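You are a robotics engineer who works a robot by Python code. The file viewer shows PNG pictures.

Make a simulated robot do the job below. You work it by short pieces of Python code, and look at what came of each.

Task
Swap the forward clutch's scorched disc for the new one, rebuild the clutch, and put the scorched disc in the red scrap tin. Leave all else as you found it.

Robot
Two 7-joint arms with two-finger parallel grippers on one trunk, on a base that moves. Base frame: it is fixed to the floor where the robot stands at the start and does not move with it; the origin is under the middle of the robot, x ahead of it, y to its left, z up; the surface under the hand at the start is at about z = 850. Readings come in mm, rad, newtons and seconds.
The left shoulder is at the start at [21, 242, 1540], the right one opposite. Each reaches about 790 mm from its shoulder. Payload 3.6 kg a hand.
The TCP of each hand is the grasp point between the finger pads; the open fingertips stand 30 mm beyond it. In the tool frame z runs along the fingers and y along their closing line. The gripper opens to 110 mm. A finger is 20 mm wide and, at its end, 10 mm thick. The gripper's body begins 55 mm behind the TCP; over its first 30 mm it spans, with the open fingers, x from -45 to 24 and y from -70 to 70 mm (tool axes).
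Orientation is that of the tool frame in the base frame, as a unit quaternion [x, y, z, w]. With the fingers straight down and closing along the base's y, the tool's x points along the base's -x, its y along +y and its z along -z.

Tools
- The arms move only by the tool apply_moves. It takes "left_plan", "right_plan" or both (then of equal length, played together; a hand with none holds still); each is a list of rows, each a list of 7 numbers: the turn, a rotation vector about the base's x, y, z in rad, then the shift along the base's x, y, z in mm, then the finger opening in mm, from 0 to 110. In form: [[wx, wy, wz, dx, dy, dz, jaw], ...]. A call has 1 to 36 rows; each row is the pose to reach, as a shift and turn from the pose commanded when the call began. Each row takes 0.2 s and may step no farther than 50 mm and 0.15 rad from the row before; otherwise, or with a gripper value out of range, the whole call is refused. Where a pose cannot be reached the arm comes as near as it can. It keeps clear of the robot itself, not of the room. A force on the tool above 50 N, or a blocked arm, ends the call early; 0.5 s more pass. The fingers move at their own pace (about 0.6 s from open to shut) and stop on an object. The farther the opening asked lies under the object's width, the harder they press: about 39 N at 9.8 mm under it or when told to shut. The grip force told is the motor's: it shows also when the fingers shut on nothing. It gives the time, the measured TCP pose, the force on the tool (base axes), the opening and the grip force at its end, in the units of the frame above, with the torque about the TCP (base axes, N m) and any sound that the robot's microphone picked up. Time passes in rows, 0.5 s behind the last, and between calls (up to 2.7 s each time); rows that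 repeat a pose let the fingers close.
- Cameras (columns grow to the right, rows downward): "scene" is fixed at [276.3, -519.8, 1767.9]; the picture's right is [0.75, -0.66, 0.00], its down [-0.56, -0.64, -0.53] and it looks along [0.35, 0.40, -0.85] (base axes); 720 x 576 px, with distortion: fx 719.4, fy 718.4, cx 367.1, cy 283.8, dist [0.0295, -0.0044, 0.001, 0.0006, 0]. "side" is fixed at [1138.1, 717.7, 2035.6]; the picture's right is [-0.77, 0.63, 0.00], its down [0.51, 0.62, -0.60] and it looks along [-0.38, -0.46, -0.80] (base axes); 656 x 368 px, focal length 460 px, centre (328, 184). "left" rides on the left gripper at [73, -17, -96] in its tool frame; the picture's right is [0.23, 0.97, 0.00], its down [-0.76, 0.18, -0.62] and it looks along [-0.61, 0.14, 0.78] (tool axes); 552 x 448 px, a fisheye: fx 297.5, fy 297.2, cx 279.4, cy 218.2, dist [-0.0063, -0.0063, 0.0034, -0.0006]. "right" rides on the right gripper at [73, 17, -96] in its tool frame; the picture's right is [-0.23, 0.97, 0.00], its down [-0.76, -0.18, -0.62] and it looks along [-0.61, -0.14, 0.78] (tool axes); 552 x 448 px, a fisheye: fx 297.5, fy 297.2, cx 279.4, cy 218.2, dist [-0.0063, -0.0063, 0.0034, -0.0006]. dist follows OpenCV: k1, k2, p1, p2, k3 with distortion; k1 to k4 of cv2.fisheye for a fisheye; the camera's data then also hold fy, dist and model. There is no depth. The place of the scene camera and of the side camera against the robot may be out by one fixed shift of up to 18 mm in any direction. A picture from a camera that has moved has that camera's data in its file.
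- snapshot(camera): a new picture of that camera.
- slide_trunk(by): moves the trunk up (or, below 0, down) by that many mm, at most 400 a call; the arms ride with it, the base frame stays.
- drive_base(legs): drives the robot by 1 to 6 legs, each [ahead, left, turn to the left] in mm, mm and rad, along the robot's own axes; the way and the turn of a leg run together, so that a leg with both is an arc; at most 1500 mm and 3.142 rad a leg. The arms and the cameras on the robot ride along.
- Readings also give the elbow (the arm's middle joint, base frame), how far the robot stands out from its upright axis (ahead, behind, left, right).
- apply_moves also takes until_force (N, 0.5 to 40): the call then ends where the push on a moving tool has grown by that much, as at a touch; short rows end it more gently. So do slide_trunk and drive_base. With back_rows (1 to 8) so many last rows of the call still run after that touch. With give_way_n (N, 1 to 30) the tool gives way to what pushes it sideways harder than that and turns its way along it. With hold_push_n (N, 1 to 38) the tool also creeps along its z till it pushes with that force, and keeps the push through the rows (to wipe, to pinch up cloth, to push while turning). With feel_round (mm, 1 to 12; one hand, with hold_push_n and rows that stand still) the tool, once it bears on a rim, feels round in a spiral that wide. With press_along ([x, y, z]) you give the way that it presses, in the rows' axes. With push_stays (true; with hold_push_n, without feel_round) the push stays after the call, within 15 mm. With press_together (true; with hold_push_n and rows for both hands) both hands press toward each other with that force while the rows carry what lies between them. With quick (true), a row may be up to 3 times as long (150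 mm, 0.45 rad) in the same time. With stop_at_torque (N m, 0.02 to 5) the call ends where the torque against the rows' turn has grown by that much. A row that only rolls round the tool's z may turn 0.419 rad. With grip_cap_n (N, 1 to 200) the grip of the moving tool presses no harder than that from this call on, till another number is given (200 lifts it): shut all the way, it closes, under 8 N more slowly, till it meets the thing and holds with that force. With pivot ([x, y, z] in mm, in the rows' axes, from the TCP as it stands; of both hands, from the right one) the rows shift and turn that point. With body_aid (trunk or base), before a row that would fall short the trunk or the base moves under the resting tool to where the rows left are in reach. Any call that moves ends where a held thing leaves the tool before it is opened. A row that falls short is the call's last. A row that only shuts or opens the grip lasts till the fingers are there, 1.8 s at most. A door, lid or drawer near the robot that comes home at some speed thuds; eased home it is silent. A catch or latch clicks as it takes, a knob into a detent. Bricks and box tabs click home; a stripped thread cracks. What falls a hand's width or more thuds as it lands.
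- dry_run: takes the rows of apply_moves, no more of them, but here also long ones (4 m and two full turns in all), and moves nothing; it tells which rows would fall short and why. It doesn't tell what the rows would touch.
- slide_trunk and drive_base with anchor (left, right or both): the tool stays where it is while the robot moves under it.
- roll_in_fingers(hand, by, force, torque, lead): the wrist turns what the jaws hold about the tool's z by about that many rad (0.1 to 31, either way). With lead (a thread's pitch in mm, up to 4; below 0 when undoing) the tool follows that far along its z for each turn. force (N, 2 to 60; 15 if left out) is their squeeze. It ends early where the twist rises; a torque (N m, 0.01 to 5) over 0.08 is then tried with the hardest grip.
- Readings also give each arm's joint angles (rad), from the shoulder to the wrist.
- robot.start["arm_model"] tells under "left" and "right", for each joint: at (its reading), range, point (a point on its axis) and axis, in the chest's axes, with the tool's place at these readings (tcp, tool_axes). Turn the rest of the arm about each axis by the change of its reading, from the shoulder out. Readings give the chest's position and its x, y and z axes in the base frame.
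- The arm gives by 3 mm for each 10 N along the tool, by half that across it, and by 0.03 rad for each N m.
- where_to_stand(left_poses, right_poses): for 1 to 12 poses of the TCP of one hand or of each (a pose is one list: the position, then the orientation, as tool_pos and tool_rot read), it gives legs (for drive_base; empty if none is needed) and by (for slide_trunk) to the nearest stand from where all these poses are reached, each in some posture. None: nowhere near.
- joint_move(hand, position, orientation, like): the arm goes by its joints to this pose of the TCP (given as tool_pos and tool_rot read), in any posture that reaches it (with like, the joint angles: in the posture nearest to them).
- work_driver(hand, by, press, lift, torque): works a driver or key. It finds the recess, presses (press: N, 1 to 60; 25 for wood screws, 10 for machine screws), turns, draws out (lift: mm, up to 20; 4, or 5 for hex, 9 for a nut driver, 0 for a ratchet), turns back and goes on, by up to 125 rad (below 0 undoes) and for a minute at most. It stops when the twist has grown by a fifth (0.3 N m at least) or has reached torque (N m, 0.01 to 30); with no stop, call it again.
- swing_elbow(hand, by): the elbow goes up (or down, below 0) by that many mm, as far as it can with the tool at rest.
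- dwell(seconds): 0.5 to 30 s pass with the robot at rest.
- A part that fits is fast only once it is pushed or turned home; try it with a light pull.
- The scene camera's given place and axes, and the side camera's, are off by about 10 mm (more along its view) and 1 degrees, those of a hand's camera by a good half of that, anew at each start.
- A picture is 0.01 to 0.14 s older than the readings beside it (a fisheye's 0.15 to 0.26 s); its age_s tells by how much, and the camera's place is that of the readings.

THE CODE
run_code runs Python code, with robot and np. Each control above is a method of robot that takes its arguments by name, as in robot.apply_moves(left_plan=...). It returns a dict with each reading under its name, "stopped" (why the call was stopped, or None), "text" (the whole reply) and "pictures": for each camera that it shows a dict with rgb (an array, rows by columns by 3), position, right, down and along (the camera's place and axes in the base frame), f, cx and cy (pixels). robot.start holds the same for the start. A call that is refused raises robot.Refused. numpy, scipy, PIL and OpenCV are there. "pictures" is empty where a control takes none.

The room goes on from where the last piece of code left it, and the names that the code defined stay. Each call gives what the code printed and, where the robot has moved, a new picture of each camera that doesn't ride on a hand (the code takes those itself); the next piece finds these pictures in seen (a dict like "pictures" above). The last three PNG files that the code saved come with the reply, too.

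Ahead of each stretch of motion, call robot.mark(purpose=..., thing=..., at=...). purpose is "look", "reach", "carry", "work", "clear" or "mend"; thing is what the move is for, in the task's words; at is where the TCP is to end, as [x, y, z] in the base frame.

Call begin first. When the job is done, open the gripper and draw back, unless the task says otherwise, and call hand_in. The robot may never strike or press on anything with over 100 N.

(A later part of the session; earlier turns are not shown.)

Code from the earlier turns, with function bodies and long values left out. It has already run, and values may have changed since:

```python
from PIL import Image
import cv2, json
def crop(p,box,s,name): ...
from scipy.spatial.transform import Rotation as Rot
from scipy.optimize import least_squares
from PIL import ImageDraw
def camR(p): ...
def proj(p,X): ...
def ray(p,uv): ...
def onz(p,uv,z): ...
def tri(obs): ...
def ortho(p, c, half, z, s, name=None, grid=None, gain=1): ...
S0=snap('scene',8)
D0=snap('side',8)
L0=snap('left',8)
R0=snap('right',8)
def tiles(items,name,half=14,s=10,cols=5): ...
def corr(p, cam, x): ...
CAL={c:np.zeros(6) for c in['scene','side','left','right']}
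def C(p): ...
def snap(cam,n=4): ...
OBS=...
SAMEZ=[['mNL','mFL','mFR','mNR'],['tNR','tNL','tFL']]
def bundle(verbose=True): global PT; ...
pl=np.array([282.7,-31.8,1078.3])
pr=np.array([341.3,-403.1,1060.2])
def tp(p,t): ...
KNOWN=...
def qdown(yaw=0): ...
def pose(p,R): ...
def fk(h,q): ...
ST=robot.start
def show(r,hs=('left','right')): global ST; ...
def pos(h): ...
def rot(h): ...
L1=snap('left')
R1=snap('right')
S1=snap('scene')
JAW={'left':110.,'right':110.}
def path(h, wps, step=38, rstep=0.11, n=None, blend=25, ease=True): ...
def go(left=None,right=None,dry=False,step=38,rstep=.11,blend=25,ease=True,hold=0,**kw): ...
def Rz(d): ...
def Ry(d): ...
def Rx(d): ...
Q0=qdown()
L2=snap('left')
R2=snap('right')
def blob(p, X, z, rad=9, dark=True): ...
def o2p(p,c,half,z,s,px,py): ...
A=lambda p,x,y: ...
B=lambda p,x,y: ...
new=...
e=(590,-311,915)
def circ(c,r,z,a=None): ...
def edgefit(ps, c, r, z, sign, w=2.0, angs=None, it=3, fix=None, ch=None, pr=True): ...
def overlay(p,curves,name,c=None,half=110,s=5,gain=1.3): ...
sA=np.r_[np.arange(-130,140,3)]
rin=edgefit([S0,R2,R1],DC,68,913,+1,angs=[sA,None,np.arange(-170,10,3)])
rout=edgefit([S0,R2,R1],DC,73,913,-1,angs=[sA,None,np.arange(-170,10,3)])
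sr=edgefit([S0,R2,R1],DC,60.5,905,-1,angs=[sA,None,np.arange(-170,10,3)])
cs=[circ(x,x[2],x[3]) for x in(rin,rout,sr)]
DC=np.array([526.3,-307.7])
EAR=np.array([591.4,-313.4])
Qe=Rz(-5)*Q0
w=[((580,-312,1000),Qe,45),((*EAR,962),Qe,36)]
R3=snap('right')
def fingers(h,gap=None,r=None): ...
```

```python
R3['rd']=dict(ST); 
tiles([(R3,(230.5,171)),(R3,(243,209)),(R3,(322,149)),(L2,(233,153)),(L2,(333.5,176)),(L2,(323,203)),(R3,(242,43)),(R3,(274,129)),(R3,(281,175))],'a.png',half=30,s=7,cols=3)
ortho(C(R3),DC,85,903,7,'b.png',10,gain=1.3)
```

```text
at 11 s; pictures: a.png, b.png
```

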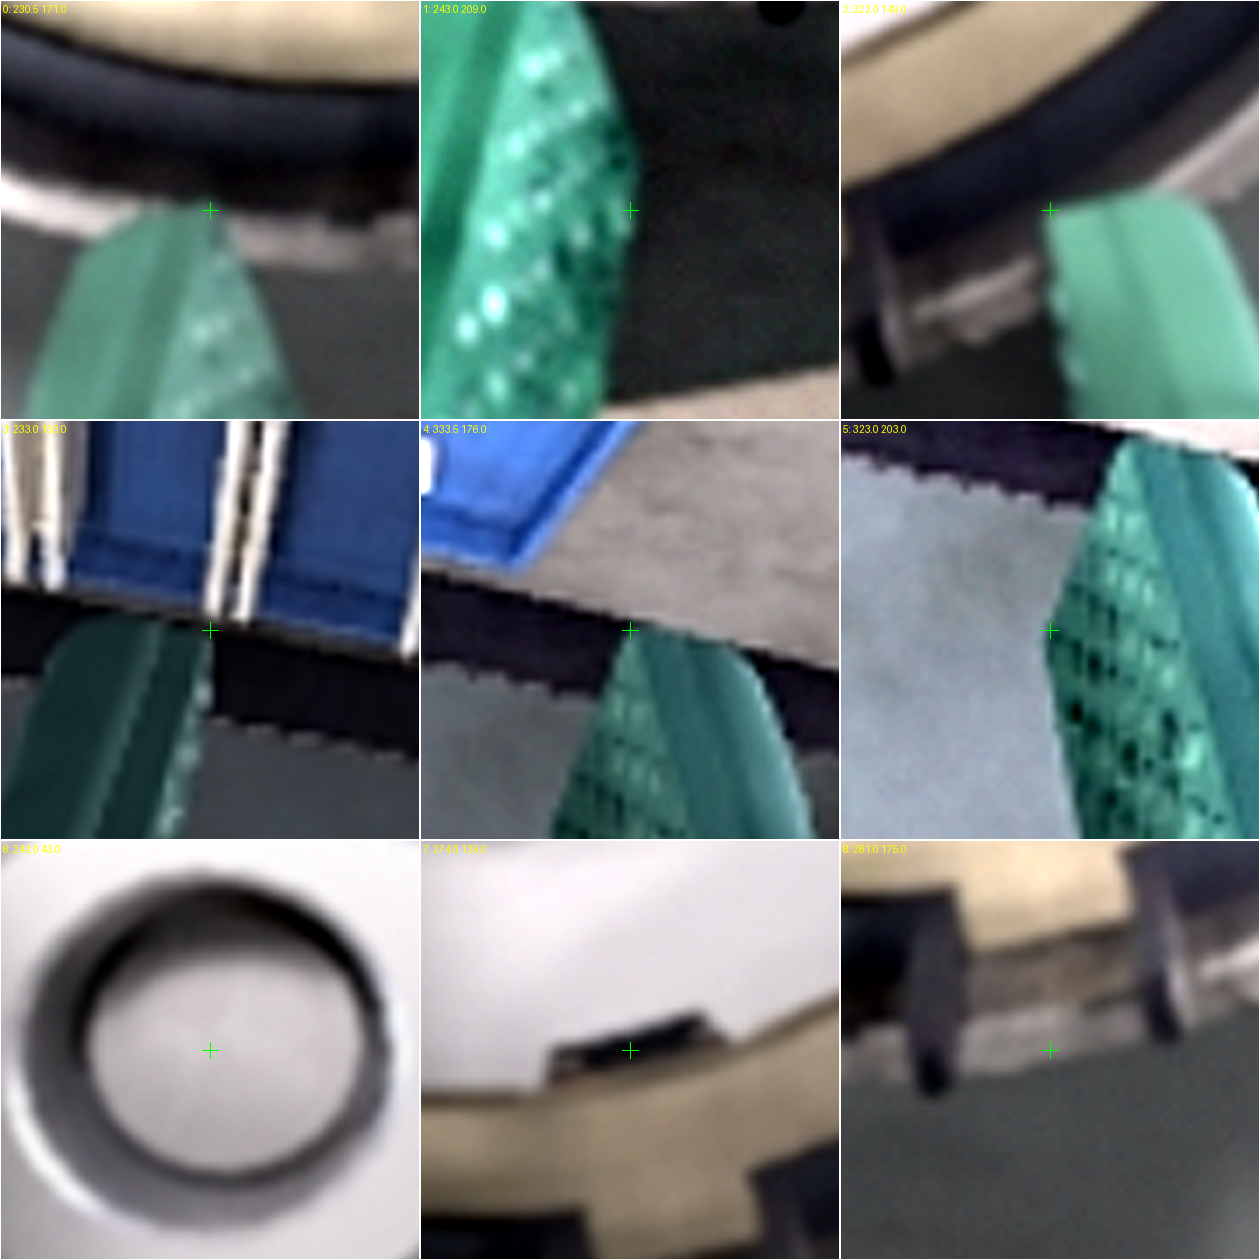

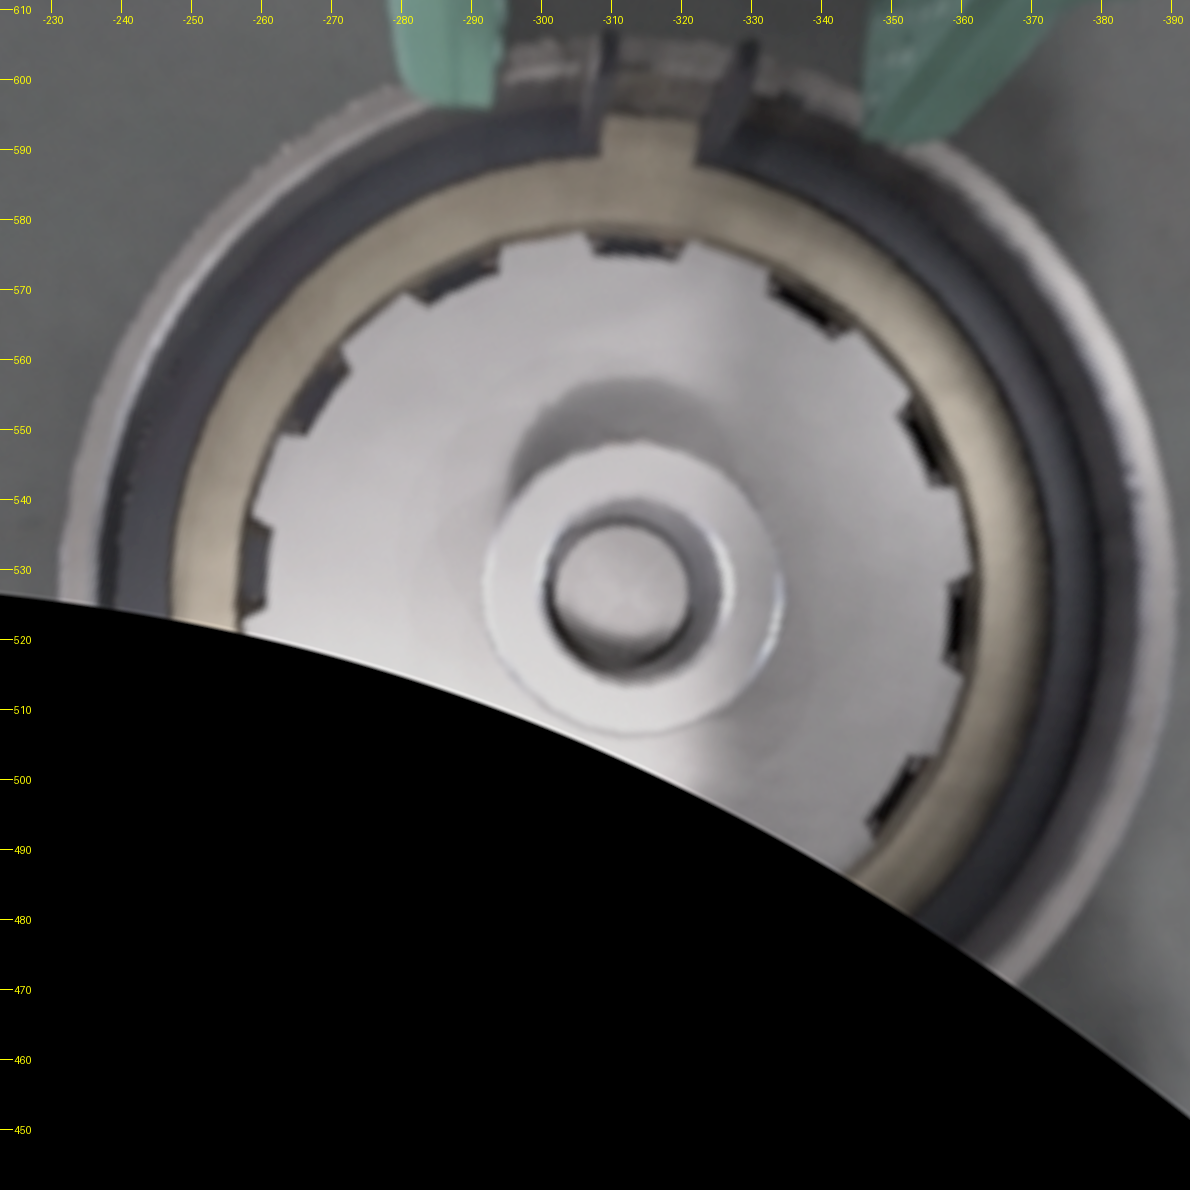

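```python
def incam(p,tp_,q):
    R=Rot.from_quat(q); return R.inv().apply(p['position']-np.array(tp_)), camR(p)@R.as_matrix()
a=[incam(R0,pr,[0,1,0,-.001]),incam(R1,[408.4,-403.8,1062.8],[0.001,1,0.001,-0.001]),incam(R3,ST['right_tool_pos'],ST['right_tool_rot'])]
b=[incam(L0,pl,[0,1,0,0]),incam(L1,[351.6,-31.4,1078.5],[0.001,1,0,-0.001])]
for x in a+b: print(x[0],x[1].ravel().round(4).tolist())
def toolcam(p,l):
    q=dict(p); q['position']=np.mean([x[0] for x in l],0); q['right'],q['down'],q['along']=np.mean([x[1] for x in l],0); return q
TC={'right':toolcam(R0,a),'left':toolcam(L0,b)}
FO=[('left',110.1,1,-1,(174.9,143.1)),('left',110.1,-1,-1,(173.1,176.9)),('left',110.1,1,1,(385,187.5)),('left',110.1,-1,1,(371.4,214.5)),
('right',110,1,1,(394,136.5)),('right',110,-1,1,(396,173.1)),('right',110,1,-1,(169.2,186.2)),('right',110,-1,-1,(185.2,215.4)),
('right',36.2,1,-1,(231.4,170)),('right',36.2,-1,-1,(244.4,202.6)),('right',36.2,1,1,(320.6,149.3)),
('left',49.8,1,-1,(233,151.6)),('left',49.8,1,1,(333.8,175.6)),('left',49.8,-1,1,(321.7,204.4))]
KNOWN=KNOWN[8:]
E_=lambda x,y:(R3,o2p(R3,DC,85,903,7,x,y))
OBS['n0'].append(E_(636,255)); OBS['n3'].append(E_(946,620)); OBS['n9'].append(E_(269,566)); OBS['boss'].append((R3,(241.3,43.0)))
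OBS['eA'].append((R3,(297.3,171.5))); OBS['eB'].append((R3,(264.2,179)))
FP=np.array([0,10,30.])
def bundle(verbose=True,sp=.35,sr=.0012):
    global PT,FP
    names=list(OBS); cams=list(CAL)
    pics=list({id(p):p for n in names for p,uv in OBS[n] if p['cam'] in('left','right')}.values())
    N=27+3*len(names)
    x0=np.concatenate([CAL[c] for c in cams]+[FP]+[tri([(C(p),uv) for p,uv in OBS[n]])[0] for n in names]+[np.zeros(6*len(pics))])
    def f(x,det=False):
        cal={c:x[6*i:6*i+6] for i,c in enumerate(cams)}; fp=x[24:27]; pts={n:x[27+3*i:30+3*i] for i,n in enumerate(names)}
        ex={id(p):x[N+6*i:N+6*i+6] for i,p in enumerate(pics)}
        r=[];cache={}
        def g(p):
            if id(p) not in cache: cache[id(p)]=corr(p,p['cam'],cal[p['cam']]+ex.get(id(p),0))
            return cache[id(p)]
        for c in cams:
            s=(1.3 if c in('scene','side') else .6); r+=list(cal[c][:3]/(np.array([8,8,12])*s))+list(cal[c][3:]/(.015*s))
        for e in ex.values(): r+=list(e[:3]/sp)+list(e[3:]/sr)
        r+=[fp[0]/4,(fp[1]-10)/.7,(fp[2]-30)/.4]
        for n in names:
            for p,uv in OBS[n]:
                e=proj(g(p),pts[n])-uv; r+=list(e/.6)
                if det and np.abs(e).max()>1.2: print(n,p['cam'],e)
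        for p,X,uv in KNOWN: r+=list((proj(g(p),X)-uv)/1.)
        tc={h:corr(TC[h],h,cal[h]) for h in TC}
        for h,gap,sx,sy,uv in FO:
            e=proj(tc[h],[sx*fp[1],sy*(gap/2+fp[0]),fp[2]])-uv; r+=list(e/.8)
            if det and np.abs(e).max()>1: print('finger',h,gap,e)
        for G in SAMEZ:
            z=np.array([pts[n][2] for n in G]); r+=list((z-z.mean())/.3)
        return np.array(r)
    s=least_squares(f,x0,x_scale='jac',loss='soft_l1',f_scale=2,max_nfev=25)
    for i,c in enumerate(cams): CAL[c]=s.x[6*i:6*i+6]
    FP=s.x[24:27]; PT={n:s.x[27+3*i:30+3*i] for i,n in enumerate(names)}
    if verbose:
        f(s.x,True); sd=np.sqrt(np.diag(np.linalg.inv(s.jac.T@s.jac))); print('FP',FP,sd[24:27],'cost',s.cost)
        for i,c in enumerate(cams): print(c,CAL[c][:3],np.degrees(CAL[c][3:]),sd[6*i:6*i+3])
        for i,n in enumerate(names): print(n,PT[n],sd[27+3*i:30+3*i])
        for i,p in enumerate(pics): print(p['cam'],s.x[N+6*i:N+6*i+3],np.degrees(s.x[N+6*i+3:N+6*i+6]))
bundle()
```

```text
[ 73.09  16.2  -95.55] [-0.2248, 0.9744, -0.0017, -0.7613, -0.1767, -0.6238, -0.6082, -0.1389, 0.7816]
[ 72.72  16.14 -94.72] [-0.2261, 0.9741, 0.0014, -0.7609, -0.1757, -0.6247, -0.6082, -0.1423, 0.7809]
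[ 73.33  16.56 -95.55] [-0.2267, 0.974, -0.0019, -0.7618, -0.1785, -0.6228, -0.6069, -0.1397, 0.7824]
[ 71.7 -16.7 -95.7] [0.226, 0.9741, 0.0003, -0.7625, 0.1771, -0.6222, -0.6062, 0.1404, 0.7828]
[ 72.36 -18.44 -96.26] [0.227, 0.9739, 0.0, -0.762, 0.1776, -0.6227, -0.6065, 0.1413, 0.7824]
finger right 110 [-1.21  0.06]
finger right 110 [-1.26  0.51]
finger right 36.2 [ 2.49 -0.83]
finger right 36.2 [ 2.36 -0.38]
finger right 36.2 [-2.49  1.1 ]
finger left 49.8 [-0.89  1.44]
finger left 49.8 [ 1.3  -0.85]
finger left 49.8 [1.39 0.43]
FP [ 2.29 10.13 30.11] [0.38 0.16 0.4 ] cost 48.19320062568715
scene [ 0.89 12.48  4.42] [-0.27  0.42  0.67] [3.53 3.32 2.24]
side [ 5.67 -3.22 -1.73] [-0.49  0.51  0.3 ] [6.77 6.84 5.64]
left [ -0.46  -1.85 -10.63] [-0.53  0.35 -0.24] [0.53 0.74 1.21]
right [ 2.01 -1.39  1.74] [-0.55 -0.9   0.77] [0.59 0.55 1.16]
mNL [336.61 -45.93 853.8 ] [0.93 0.77 1.36]
mFL [709.35 -76.54 853.81] [1.6  1.17 1.34]
mFR [ 669.06 -545.12  853.88] [1.4  1.32 1.37]
mNR [ 297.03 -514.27  853.82] [0.97 1.05 1.36]
boss [ 523.75 -307.65  930.23] [0.74 0.44 1.41]
tNR [363.33  -9.4  869.2 ] [0.98 0.73 1.75]
tNL [393.83 389.97 869.14] [1.63 2.31 1.77]
tFL [931.42 348.32 869.1 ] [2.91 1.88 1.77]
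n0 [ 572.3  -311.75  907.93] [0.88 0.52 1.43]
n3 [ 520.31 -355.87  907.82] [0.76 0.58 1.38]
n6 [ 476.29 -303.75  907.91] [0.78 0.56 1.42]
n9 [ 528.37 -259.72  907.86] [0.78 0.52 1.42]
n5 [ 480.64 -328.56  907.88] [0.78 0.55 1.41]
eA [ 590.01 -305.21  930.25] [1.21 0.51 1.9 ]
eB [ 588.41 -321.85  930.71] [1.1  0.55 1.7 ]
left [ 0.13 -0.12 -0.02] [0.02 0.03 0.03]
left [-0.06  0.14  0.18] [-0.04 -0.01 -0.02]
left [-0.01  0.05 -0.05] [-0.01 -0.01 -0.01]
right [0.22 0.08 0.08] [-0.01  0.07  0.03]
right [-0.08 -0.   -0.03] [ 0.   -0.02  0.01]
right [-0.46  0.27  0.15] [-0.04 -0.08 -0.03]
right [ 0.21 -0.23 -0.05] [0.03 0.02 0.  ]
at 11 s; pictures: none, as the robot has not moved
```

```python
r=robot.snapshot(camera='right'); print({k:v for k,v in r.items() if k not in('pictures',)}); print({k:v for k,v in r['pictures']['right'].items() if k!='rgb'})
print({k:v for k,v in R3.items() if k not in('rgb','rd')})
R3b=snap('right')
Image.fromarray(np.hstack([R3['rgb'],R3b['rgb'],np.clip(128+3*(R3b['rgb'].astype(int)-R3['rgb']),0,255).astype(np.uint8)])).save('a.png')
```

```text
{'stopped': None, 'text': 'taken', 'taken': ''}
{'position': array([ 518.7, -290.9, 1059.3]), 'right': array([ 0.31,  0.95, -0.  ]), 'down': array([ 0.75, -0.24,  0.62]), 'along': array([ 0.59, -0.2 , -0.79]), 'f': 297.5, 'cx': 279.4, 'cy': 218.2, 'fy': 297.2, 'dist': array([-0.01, -0.01,  0.  , -0.  ]), 'model': 'fisheye', 'age_s': 0.171}
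{'position': array([ 518.7, -290.9, 1059.3]), 'right': array([ 0.31,  0.95, -0.  ]), 'down': array([ 0.75, -0.24,  0.62]), 'along': array([ 0.59, -0.2 , -0.79]), 'f': 297.5, 'cx': 279.4, 'cy': 218.2, 'fy': 297.2, 'dist': array([-0.01, -0.01,  0.  , -0.  ]), 'model': 'fisheye', 'age_s': 0.171, 'cam': 'right'}
at 11 s; pictures: a.png
```

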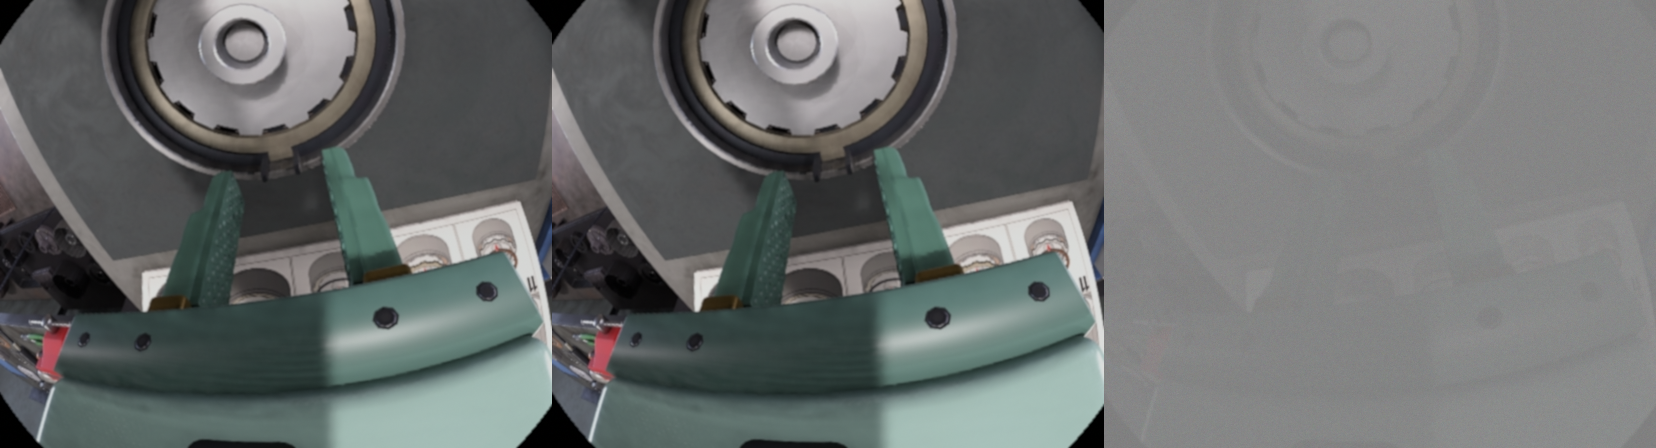

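```python
show(robot.dwell(seconds=0.5),('right',))
R3b=snap('right'); print(R3b['position'],R3b['age_s'])
Image.fromarray(np.hstack([R3['rgb'],R3b['rgb'],np.clip(128+3*(R3b['rgb'].astype(int)-R3['rgb']),0,255).astype(np.uint8)])).save('a.png')
tiles([(R3b,(230.5,171)),(R3b,(243,209)),(R3b,(322,149)),(R3b,(242,43)),(R3b,(274,129)),(R3b,(281,175))],'b.png',half=30,s=7,cols=3)
```

```text
t 11.7 stopped=None
 right p=[ 589.7 -314.1  963.4] rot=[-0.23  0.34 -5.04] F=[0.  1.6 0.2] M=[-0.02 -0.05 -0.01] gap=36.2 gf=0.1
 left_mean force: [-0.29, 0.1, -0.3]
 right_mean force: [-0.09, 0.39, -0.39]
[ 518.7 -290.8 1059.3] 0.18
at 12 s; pictures: scene, side, a.png, b.png
```

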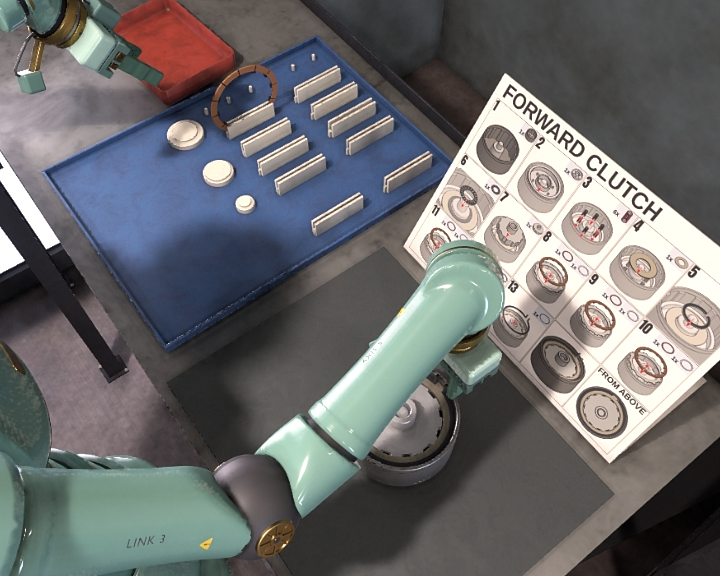

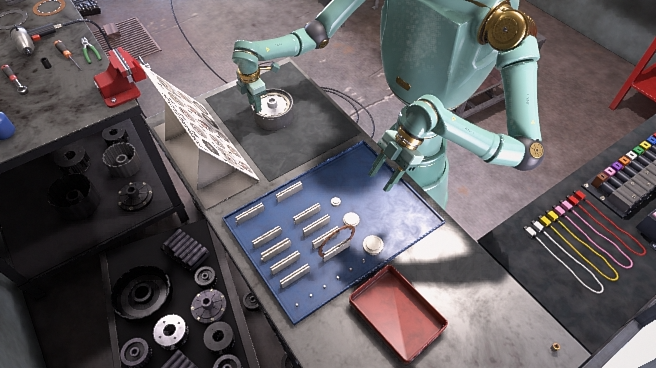

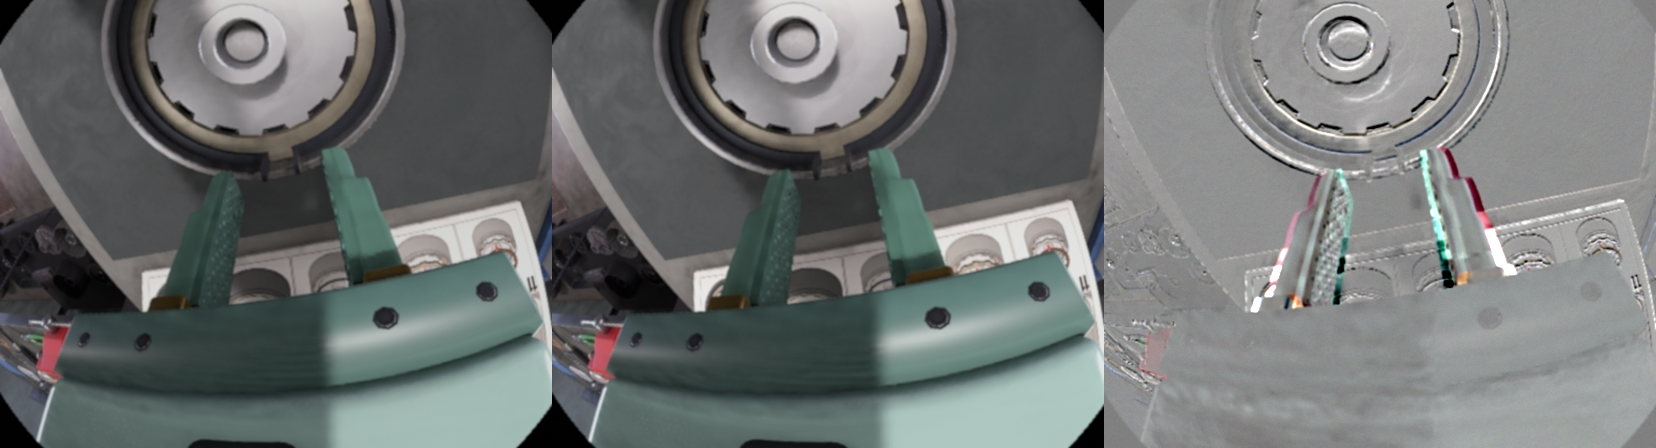

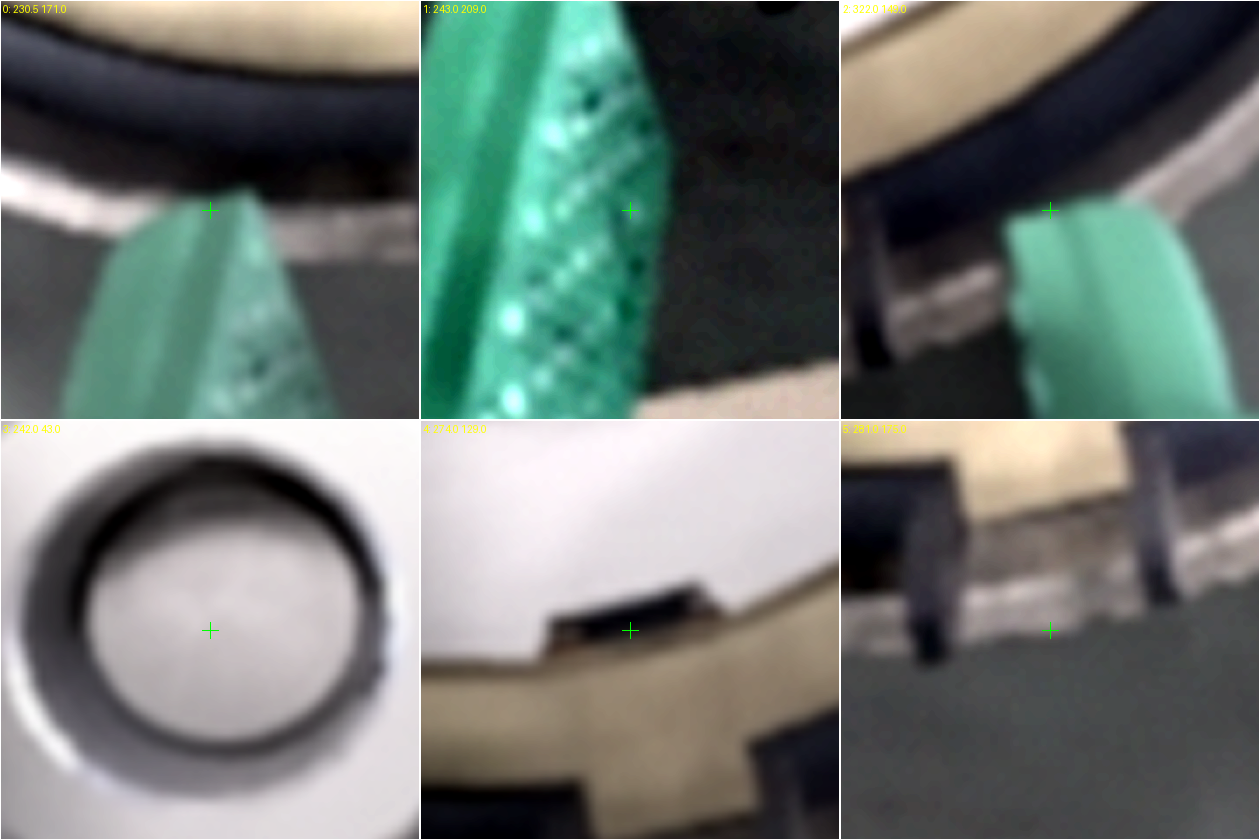

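```python
FO[8:11]=[('right',36.2,1,-1,(236.4,167.9)),('right',36.2,-1,-1,(249.1,200.1)),('right',36.2,1,1,(315.3,150.1))]
fl=cv2.calcOpticalFlowPyrLK
def track(p,q,uv):
    a=cv2.cvtColor(p['rgb'],cv2.COLOR_RGB2GRAY); b=cv2.cvtColor(q['rgb'],cv2.COLOR_RGB2GRAY)
    o,_,_=fl(a,b,np.float32([uv]),None,winSize=(25,25),maxLevel=1); return tuple(o[0])
for n in OBS:
    for i,(p,uv) in enumerate(OBS[n]):
        if p is R3:
            u2=track(R3,R3b,uv) if n not in('eA','eB','boss') else (uv[0]-.4,uv[1]-1.45); print(n,np.array(u2)-uv); OBS[n][i]=(R3b,u2)
bundle()
```

```text
boss [-0.4  -1.45]
n0 [-0.29 -1.16]
n3 [-0.21 -1.24]
n9 [-0.5  -1.29]
eA [-0.4  -1.45]
eB [-0.4  -1.45]
finger right 36.2 [0.02 1.14]
finger left 49.8 [0.74 1.8 ]
finger left 49.8 [-0.08 -1.22]
FP [ 0.74  9.86 29.93] [0.26 0.15 0.39] cost 30.448485993630676
scene [-2.06 11.81  5.  ] [-0.35  0.68  0.68] [3.36 3.26 2.05]
side [ 2.78 -2.91 -2.99] [-0.55  0.55  0.41] [6.66 6.87 5.59]
left [-0.04 -1.84 -6.46] [-0.37  0.18 -0.2 ] [0.48 0.7  0.97]
right [ 1.95 -1.13  4.56] [-0.43 -0.94  0.73] [0.51 0.53 0.93]
mNL [338.01 -46.05 851.36] [0.88 0.76 1.25]
mFL [711.48 -77.44 851.39] [1.51 1.16 1.24]
mFR [ 670.39 -546.54  851.43] [1.33 1.23 1.26]
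mNR [ 298.07 -515.15  851.41] [0.91 1.05 1.25]
boss [ 524.93 -308.21  927.7 ] [0.64 0.42 1.25]
tNR [364.89  -9.52 866.14] [0.91 0.72 1.65]
tNL [396.06 388.83 866.02] [1.56 2.29 1.66]
tFL [934.54 347.13 866.05] [2.81 1.84 1.67]
n0 [ 573.48 -312.31  905.46] [0.78 0.51 1.27]
n3 [ 521.43 -356.45  905.38] [0.67 0.57 1.22]
n6 [ 477.44 -304.3   905.47] [0.69 0.54 1.27]
n9 [ 529.46 -260.26  905.43] [0.68 0.51 1.26]
n5 [ 481.8  -329.14  905.45] [0.68 0.53 1.26]
eA [ 591.3  -305.78  927.54] [1.13 0.49 1.77]
eB [ 589.77 -322.45  927.85] [1.01 0.53 1.56]
left [ 0.13 -0.07 -0.05] [0.01 0.04 0.04]
left [-0.09  0.18  0.04] [-0.05 -0.02 -0.03]
left [-0.01 -0.01 -0.07] [ 0.01 -0.01 -0.  ]
right [0.22 0.03 0.03] [-0.01  0.06  0.02]
right [-0.08 -0.01 -0.08] [ 0.   -0.02  0.01]
right [-0.44  0.1   0.15] [-0.02 -0.07 -0.02]
right [ 0.29 -0.11  0.01] [0.01 0.02 0.  ]
at 12 s; pictures: none, as the robot has not moved
```

```python
robot.mark(purpose='reach',thing="the snap ring's ears",at=[590.2,-314.1,947])
r=go(right=[((590.2,-314.1,953),Qe,36),((590.2,-314.1,940),Qe,36)],step=2.5,blend=0,ease=False,until_force=2.5); print(r['text'])
```

```text
t 13.8 stopped=stopped in row 8 (right hand): the force on the tool changed by as much as was asked; the commanded pose now lies on the row's line, as far along as the tool got
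 right p=[ 590.6 -313.9  948.6] rot=[ 0.   -0.34 -5.16] F=[-2.6 -1.1  2.2] M=[-0.04  0.03  0.  ] gap=36.2 gf=0.1
 right joints allow a turn about the tool's z of: [1.047, -5.585]
 stopped in row 8 (right hand): the force on the tool changed by as much as was asked; the commanded pose now lies on the row's line, as far along as the tool got
t: 13.8
left_tool_pos: [549.9, 253.8, 1091.3]
left_tool_rot: [0.032, 0.953, -0.01, 0.302]
left_ft_force: [-0.3, -0.1, 0.4]
left_moment: [-0.02, 0.0, 0.01]
left_finger_gap: 49.8
left_finger_force: 0.1
left_joint angles: [0.665, 0.827, -0.613, 2.149, 1.272, -1.89, 1.365]
left_elbow: [257.2, 458.5, 1140.8]
right_tool_pos: [590.6, -313.9, 948.6]
right_tool_rot: [0.045, 0.999, 0.0, 0.003]
right_ft_force: [-2.6, -1.1, 2.2]
right_moment: [-0.04, 0.03, 0.0]
right_finger_gap: 36.2
right_finger_force: 0.1
right_joint angles: [0.665, 0.23, -0.086, 1.283, 2.489, 2.389, 2.342]
right_elbow: [305.6, -312.0, 1079.2]
right joints allow a turn about the tool's z of: [1.047, -5.585]
trunk travel left (down, up): [-427.0, 336.0]
robot x, y, heading: [69.8, -0.0, -0.001]
stands out: [581.0, 302.0, 537.0, 371.0]
chest position: [89.9, 0.5, 1313.3]
chest axes: [[0.9983, -0.0013, -0.0581], [0.0013, 1.0, -0.0001], [0.0581, 0.0, 0.9983]]
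stopped in row 8 (right hand): the force on the tool changed by as much as was asked; the commanded pose now lies on the row's line, as far along as the tool got
at 14 s; pictures: scene, side
```

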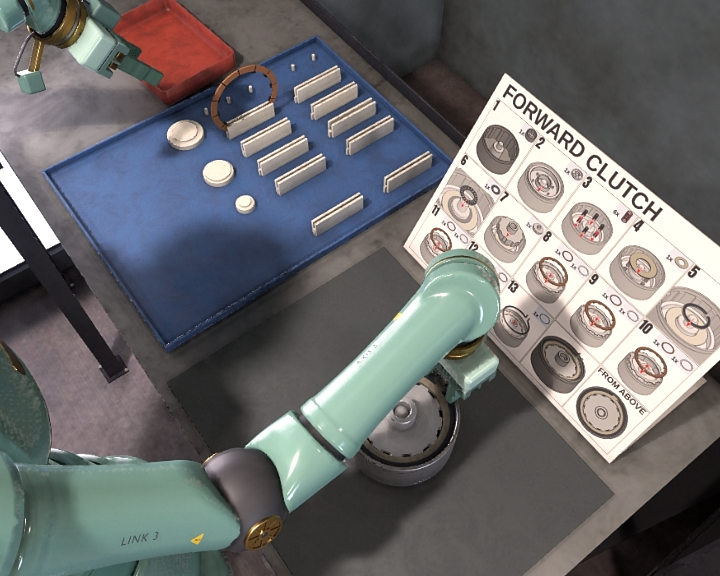

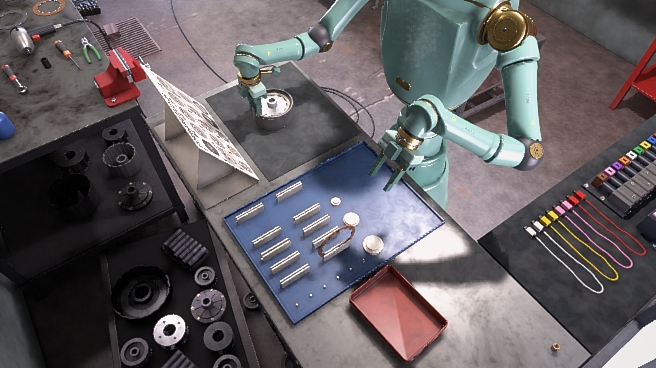

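```python
def rows(h,R,**kw):
    r=robot.apply_moves(**{h+'_plan':[[float(v) for v in x] for x in R]},**kw); JAW[h]=float(R[-1][6]); return show(r,(h,))
robot.mark(purpose='work',thing="pinch the snap ring's ears",at=[588.3,-313.8,950])
rows('right',[[0,0,0,0,0,1.6,26],[0,0,0,-.3,0,1.6,20],[0,0,0,-1,.05,1.6,15],[0,0,0,-1.7,.1,1.6,10],[0,0,0,-2.2,.2,1.6,5],[0,0,0,-2.2,.2,1.6,0],[0,0,0,-2.2,.2,1.6,0],[0,0,0,-2.2,.2,1.6,0]])
R4=snap('right'); S4=snap('scene')
crop(R4,(60,0,460,250),3.2,'a.png'); crop(S4,(340,350,480,490),7,'b.png')
```

```text
t 15.8 stopped=None
 right p=[ 589.1 -314.1  950.4] rot=[-0.11 -0.34 -5.16] F=[ 5.4 -1.2  0.8] M=[ 0.02 -0.06 -0.03] gap=18.1 gf=37.9
 left_mean force: [0.25, 0.2, 0.04]
 right_mean force: [5.34, -1.69, 0.95]
 right joints allow a turn about the tool's z of: [1.047, -5.585]
at 16 s; pictures: scene, side, a.png, b.png
```

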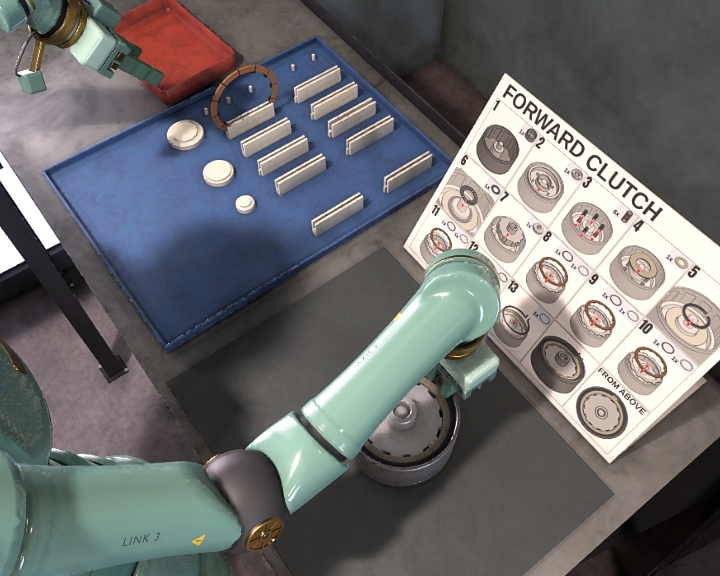

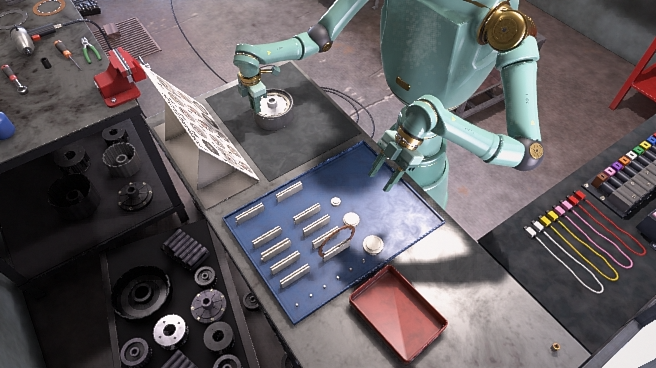

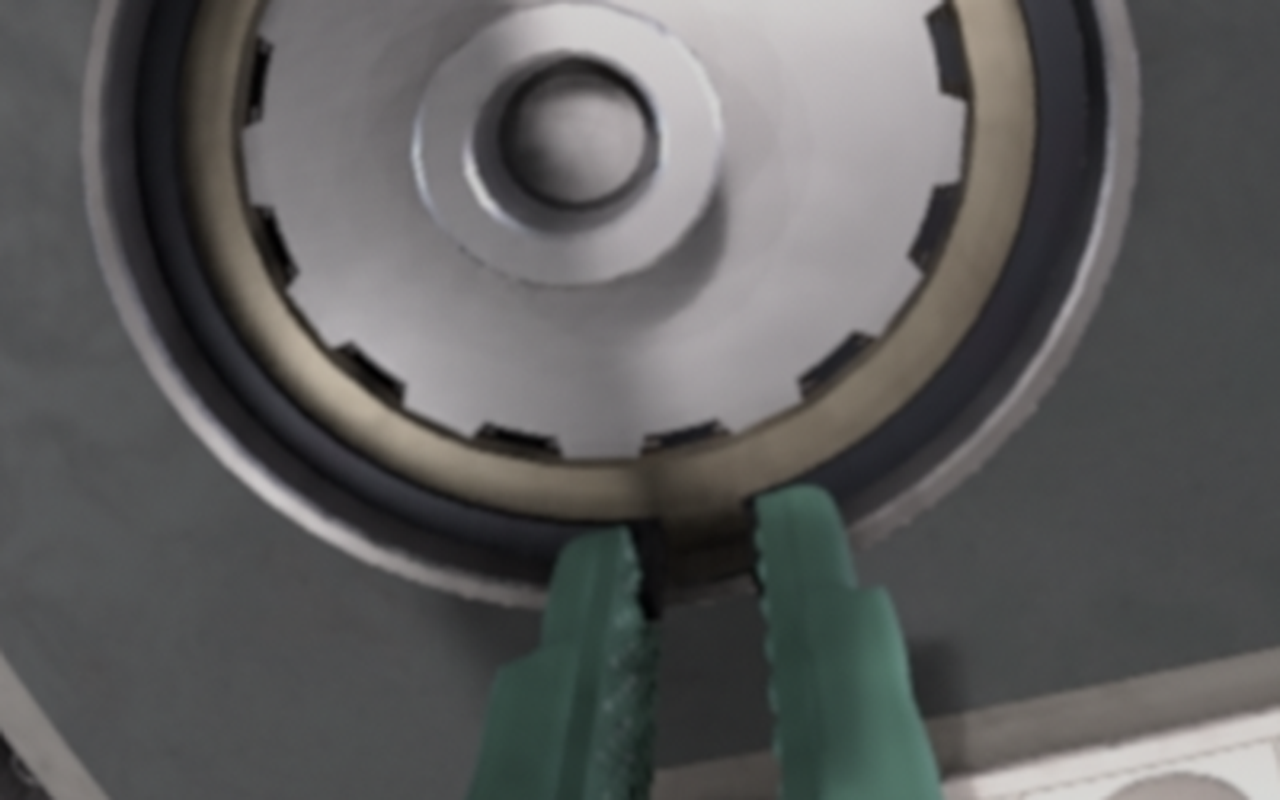

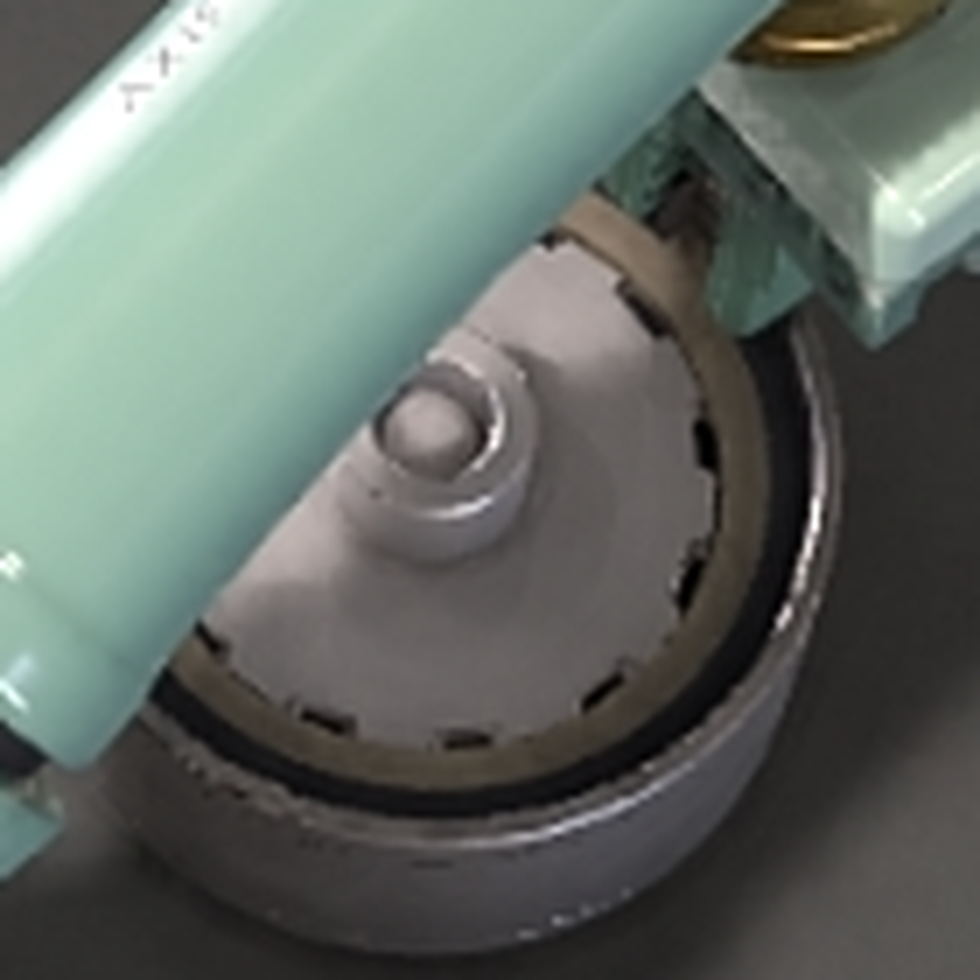

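```python
DC=np.array([525.3,-308.3])
aa=np.r_[np.arange(-85,-25,2),np.arange(25,80,2)]
for p in (R3b,R4):
    a=edgefit([p],DC,60.5,909.5,-1,angs=[aa],fix={3:909.5}); b=edgefit([p],DC,68,918.3,1,angs=[aa],fix={3:918.3})
ortho(C(R3b),DC,85,909.5,7,'a.png',10,gain=1.5); ortho(C(R4),DC,85,909.5,7,'b.png',10,gain=1.5)
```

```text
circle [ 525.41 -308.18   59.89  909.5 ] n 58 mad 0.09
circle [ 525.32 -308.66   67.47  918.3 ] n 58 mad 0.14
circle [ 526.75 -307.86   59.26  909.5 ] n 58 mad 0.10
circle [ 526.28 -308.41   67.08  918.3 ] n 58 mad 0.18
at 16 s; pictures: a.png, b.png
```

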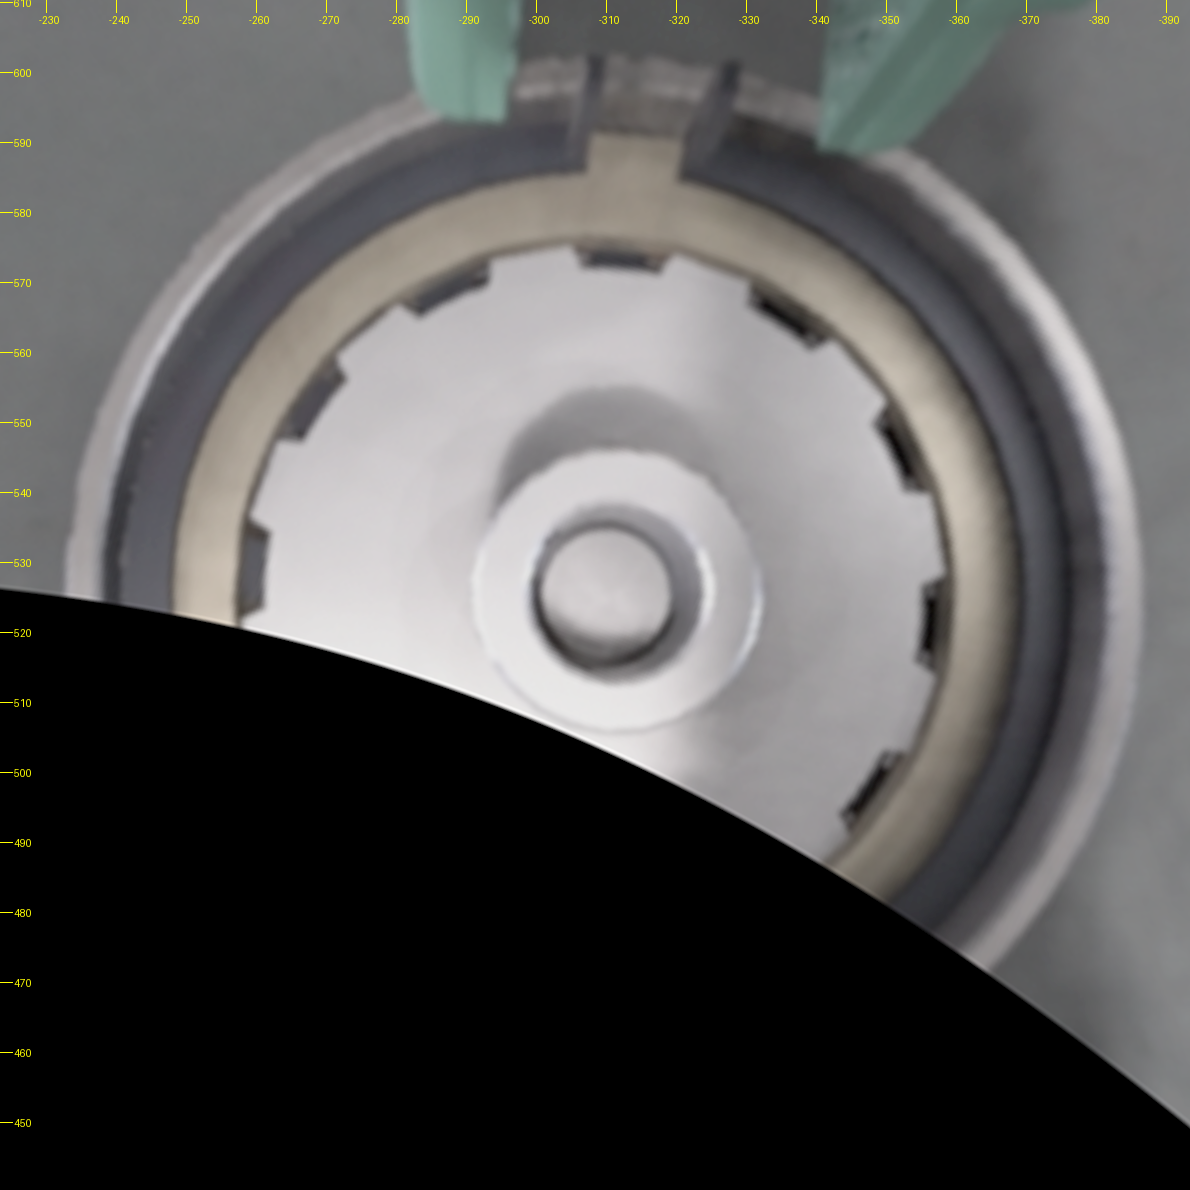

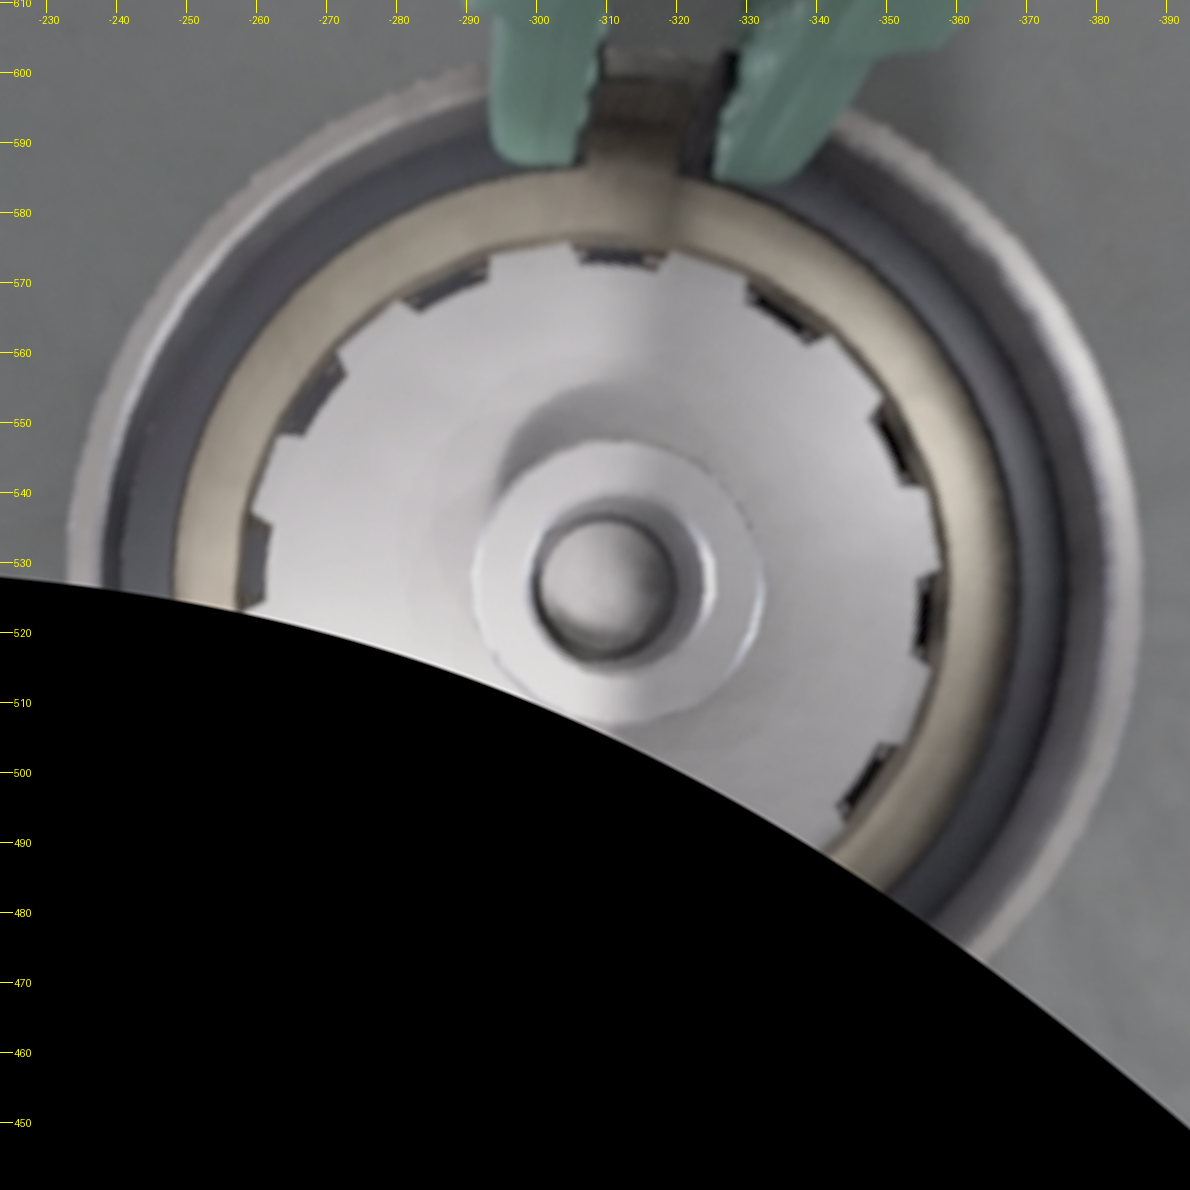

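```python
robot.mark(purpose='work',thing="lift the snap ring out of its groove",at=[590.4,-313.9,975])
R=[[0,0,0,1.4,0,0.3,0]]+[[0,0,0,1.7,-.2,z,0] for z in(1.5,3,5,7.5,10.5,14,18,23)]
rows('right',R,until_force=9)
R5=snap('right'); S5=snap('scene')
crop(R5,(60,0,460,250),3.2,'a.png'); crop(S5,(340,350,480,490),7,'b.png')
```

```text
t 17.4 stopped=stopped in row 6 (right hand): the force on the tool changed by as much as was asked; the commanded pose now lies on the row's line, as far along as the tool got
 right p=[ 589.4 -313.8  950.8] rot=[-0.11 -0.34 -5.04] F=[ 0.7 -0.6 -0.5] M=[-0.01 -0.06  0.  ] gap=18.1 gf=38.4
 right joints allow a turn about the tool's z of: [1.047, -5.585]
 heard: pop
 stopped in row 6 (right hand): the force on the tool changed by as much as was asked; the commanded pose now lies on the row's line, as far along as the tool got
at 17 s; pictures: scene, side, a.png, b.png
```

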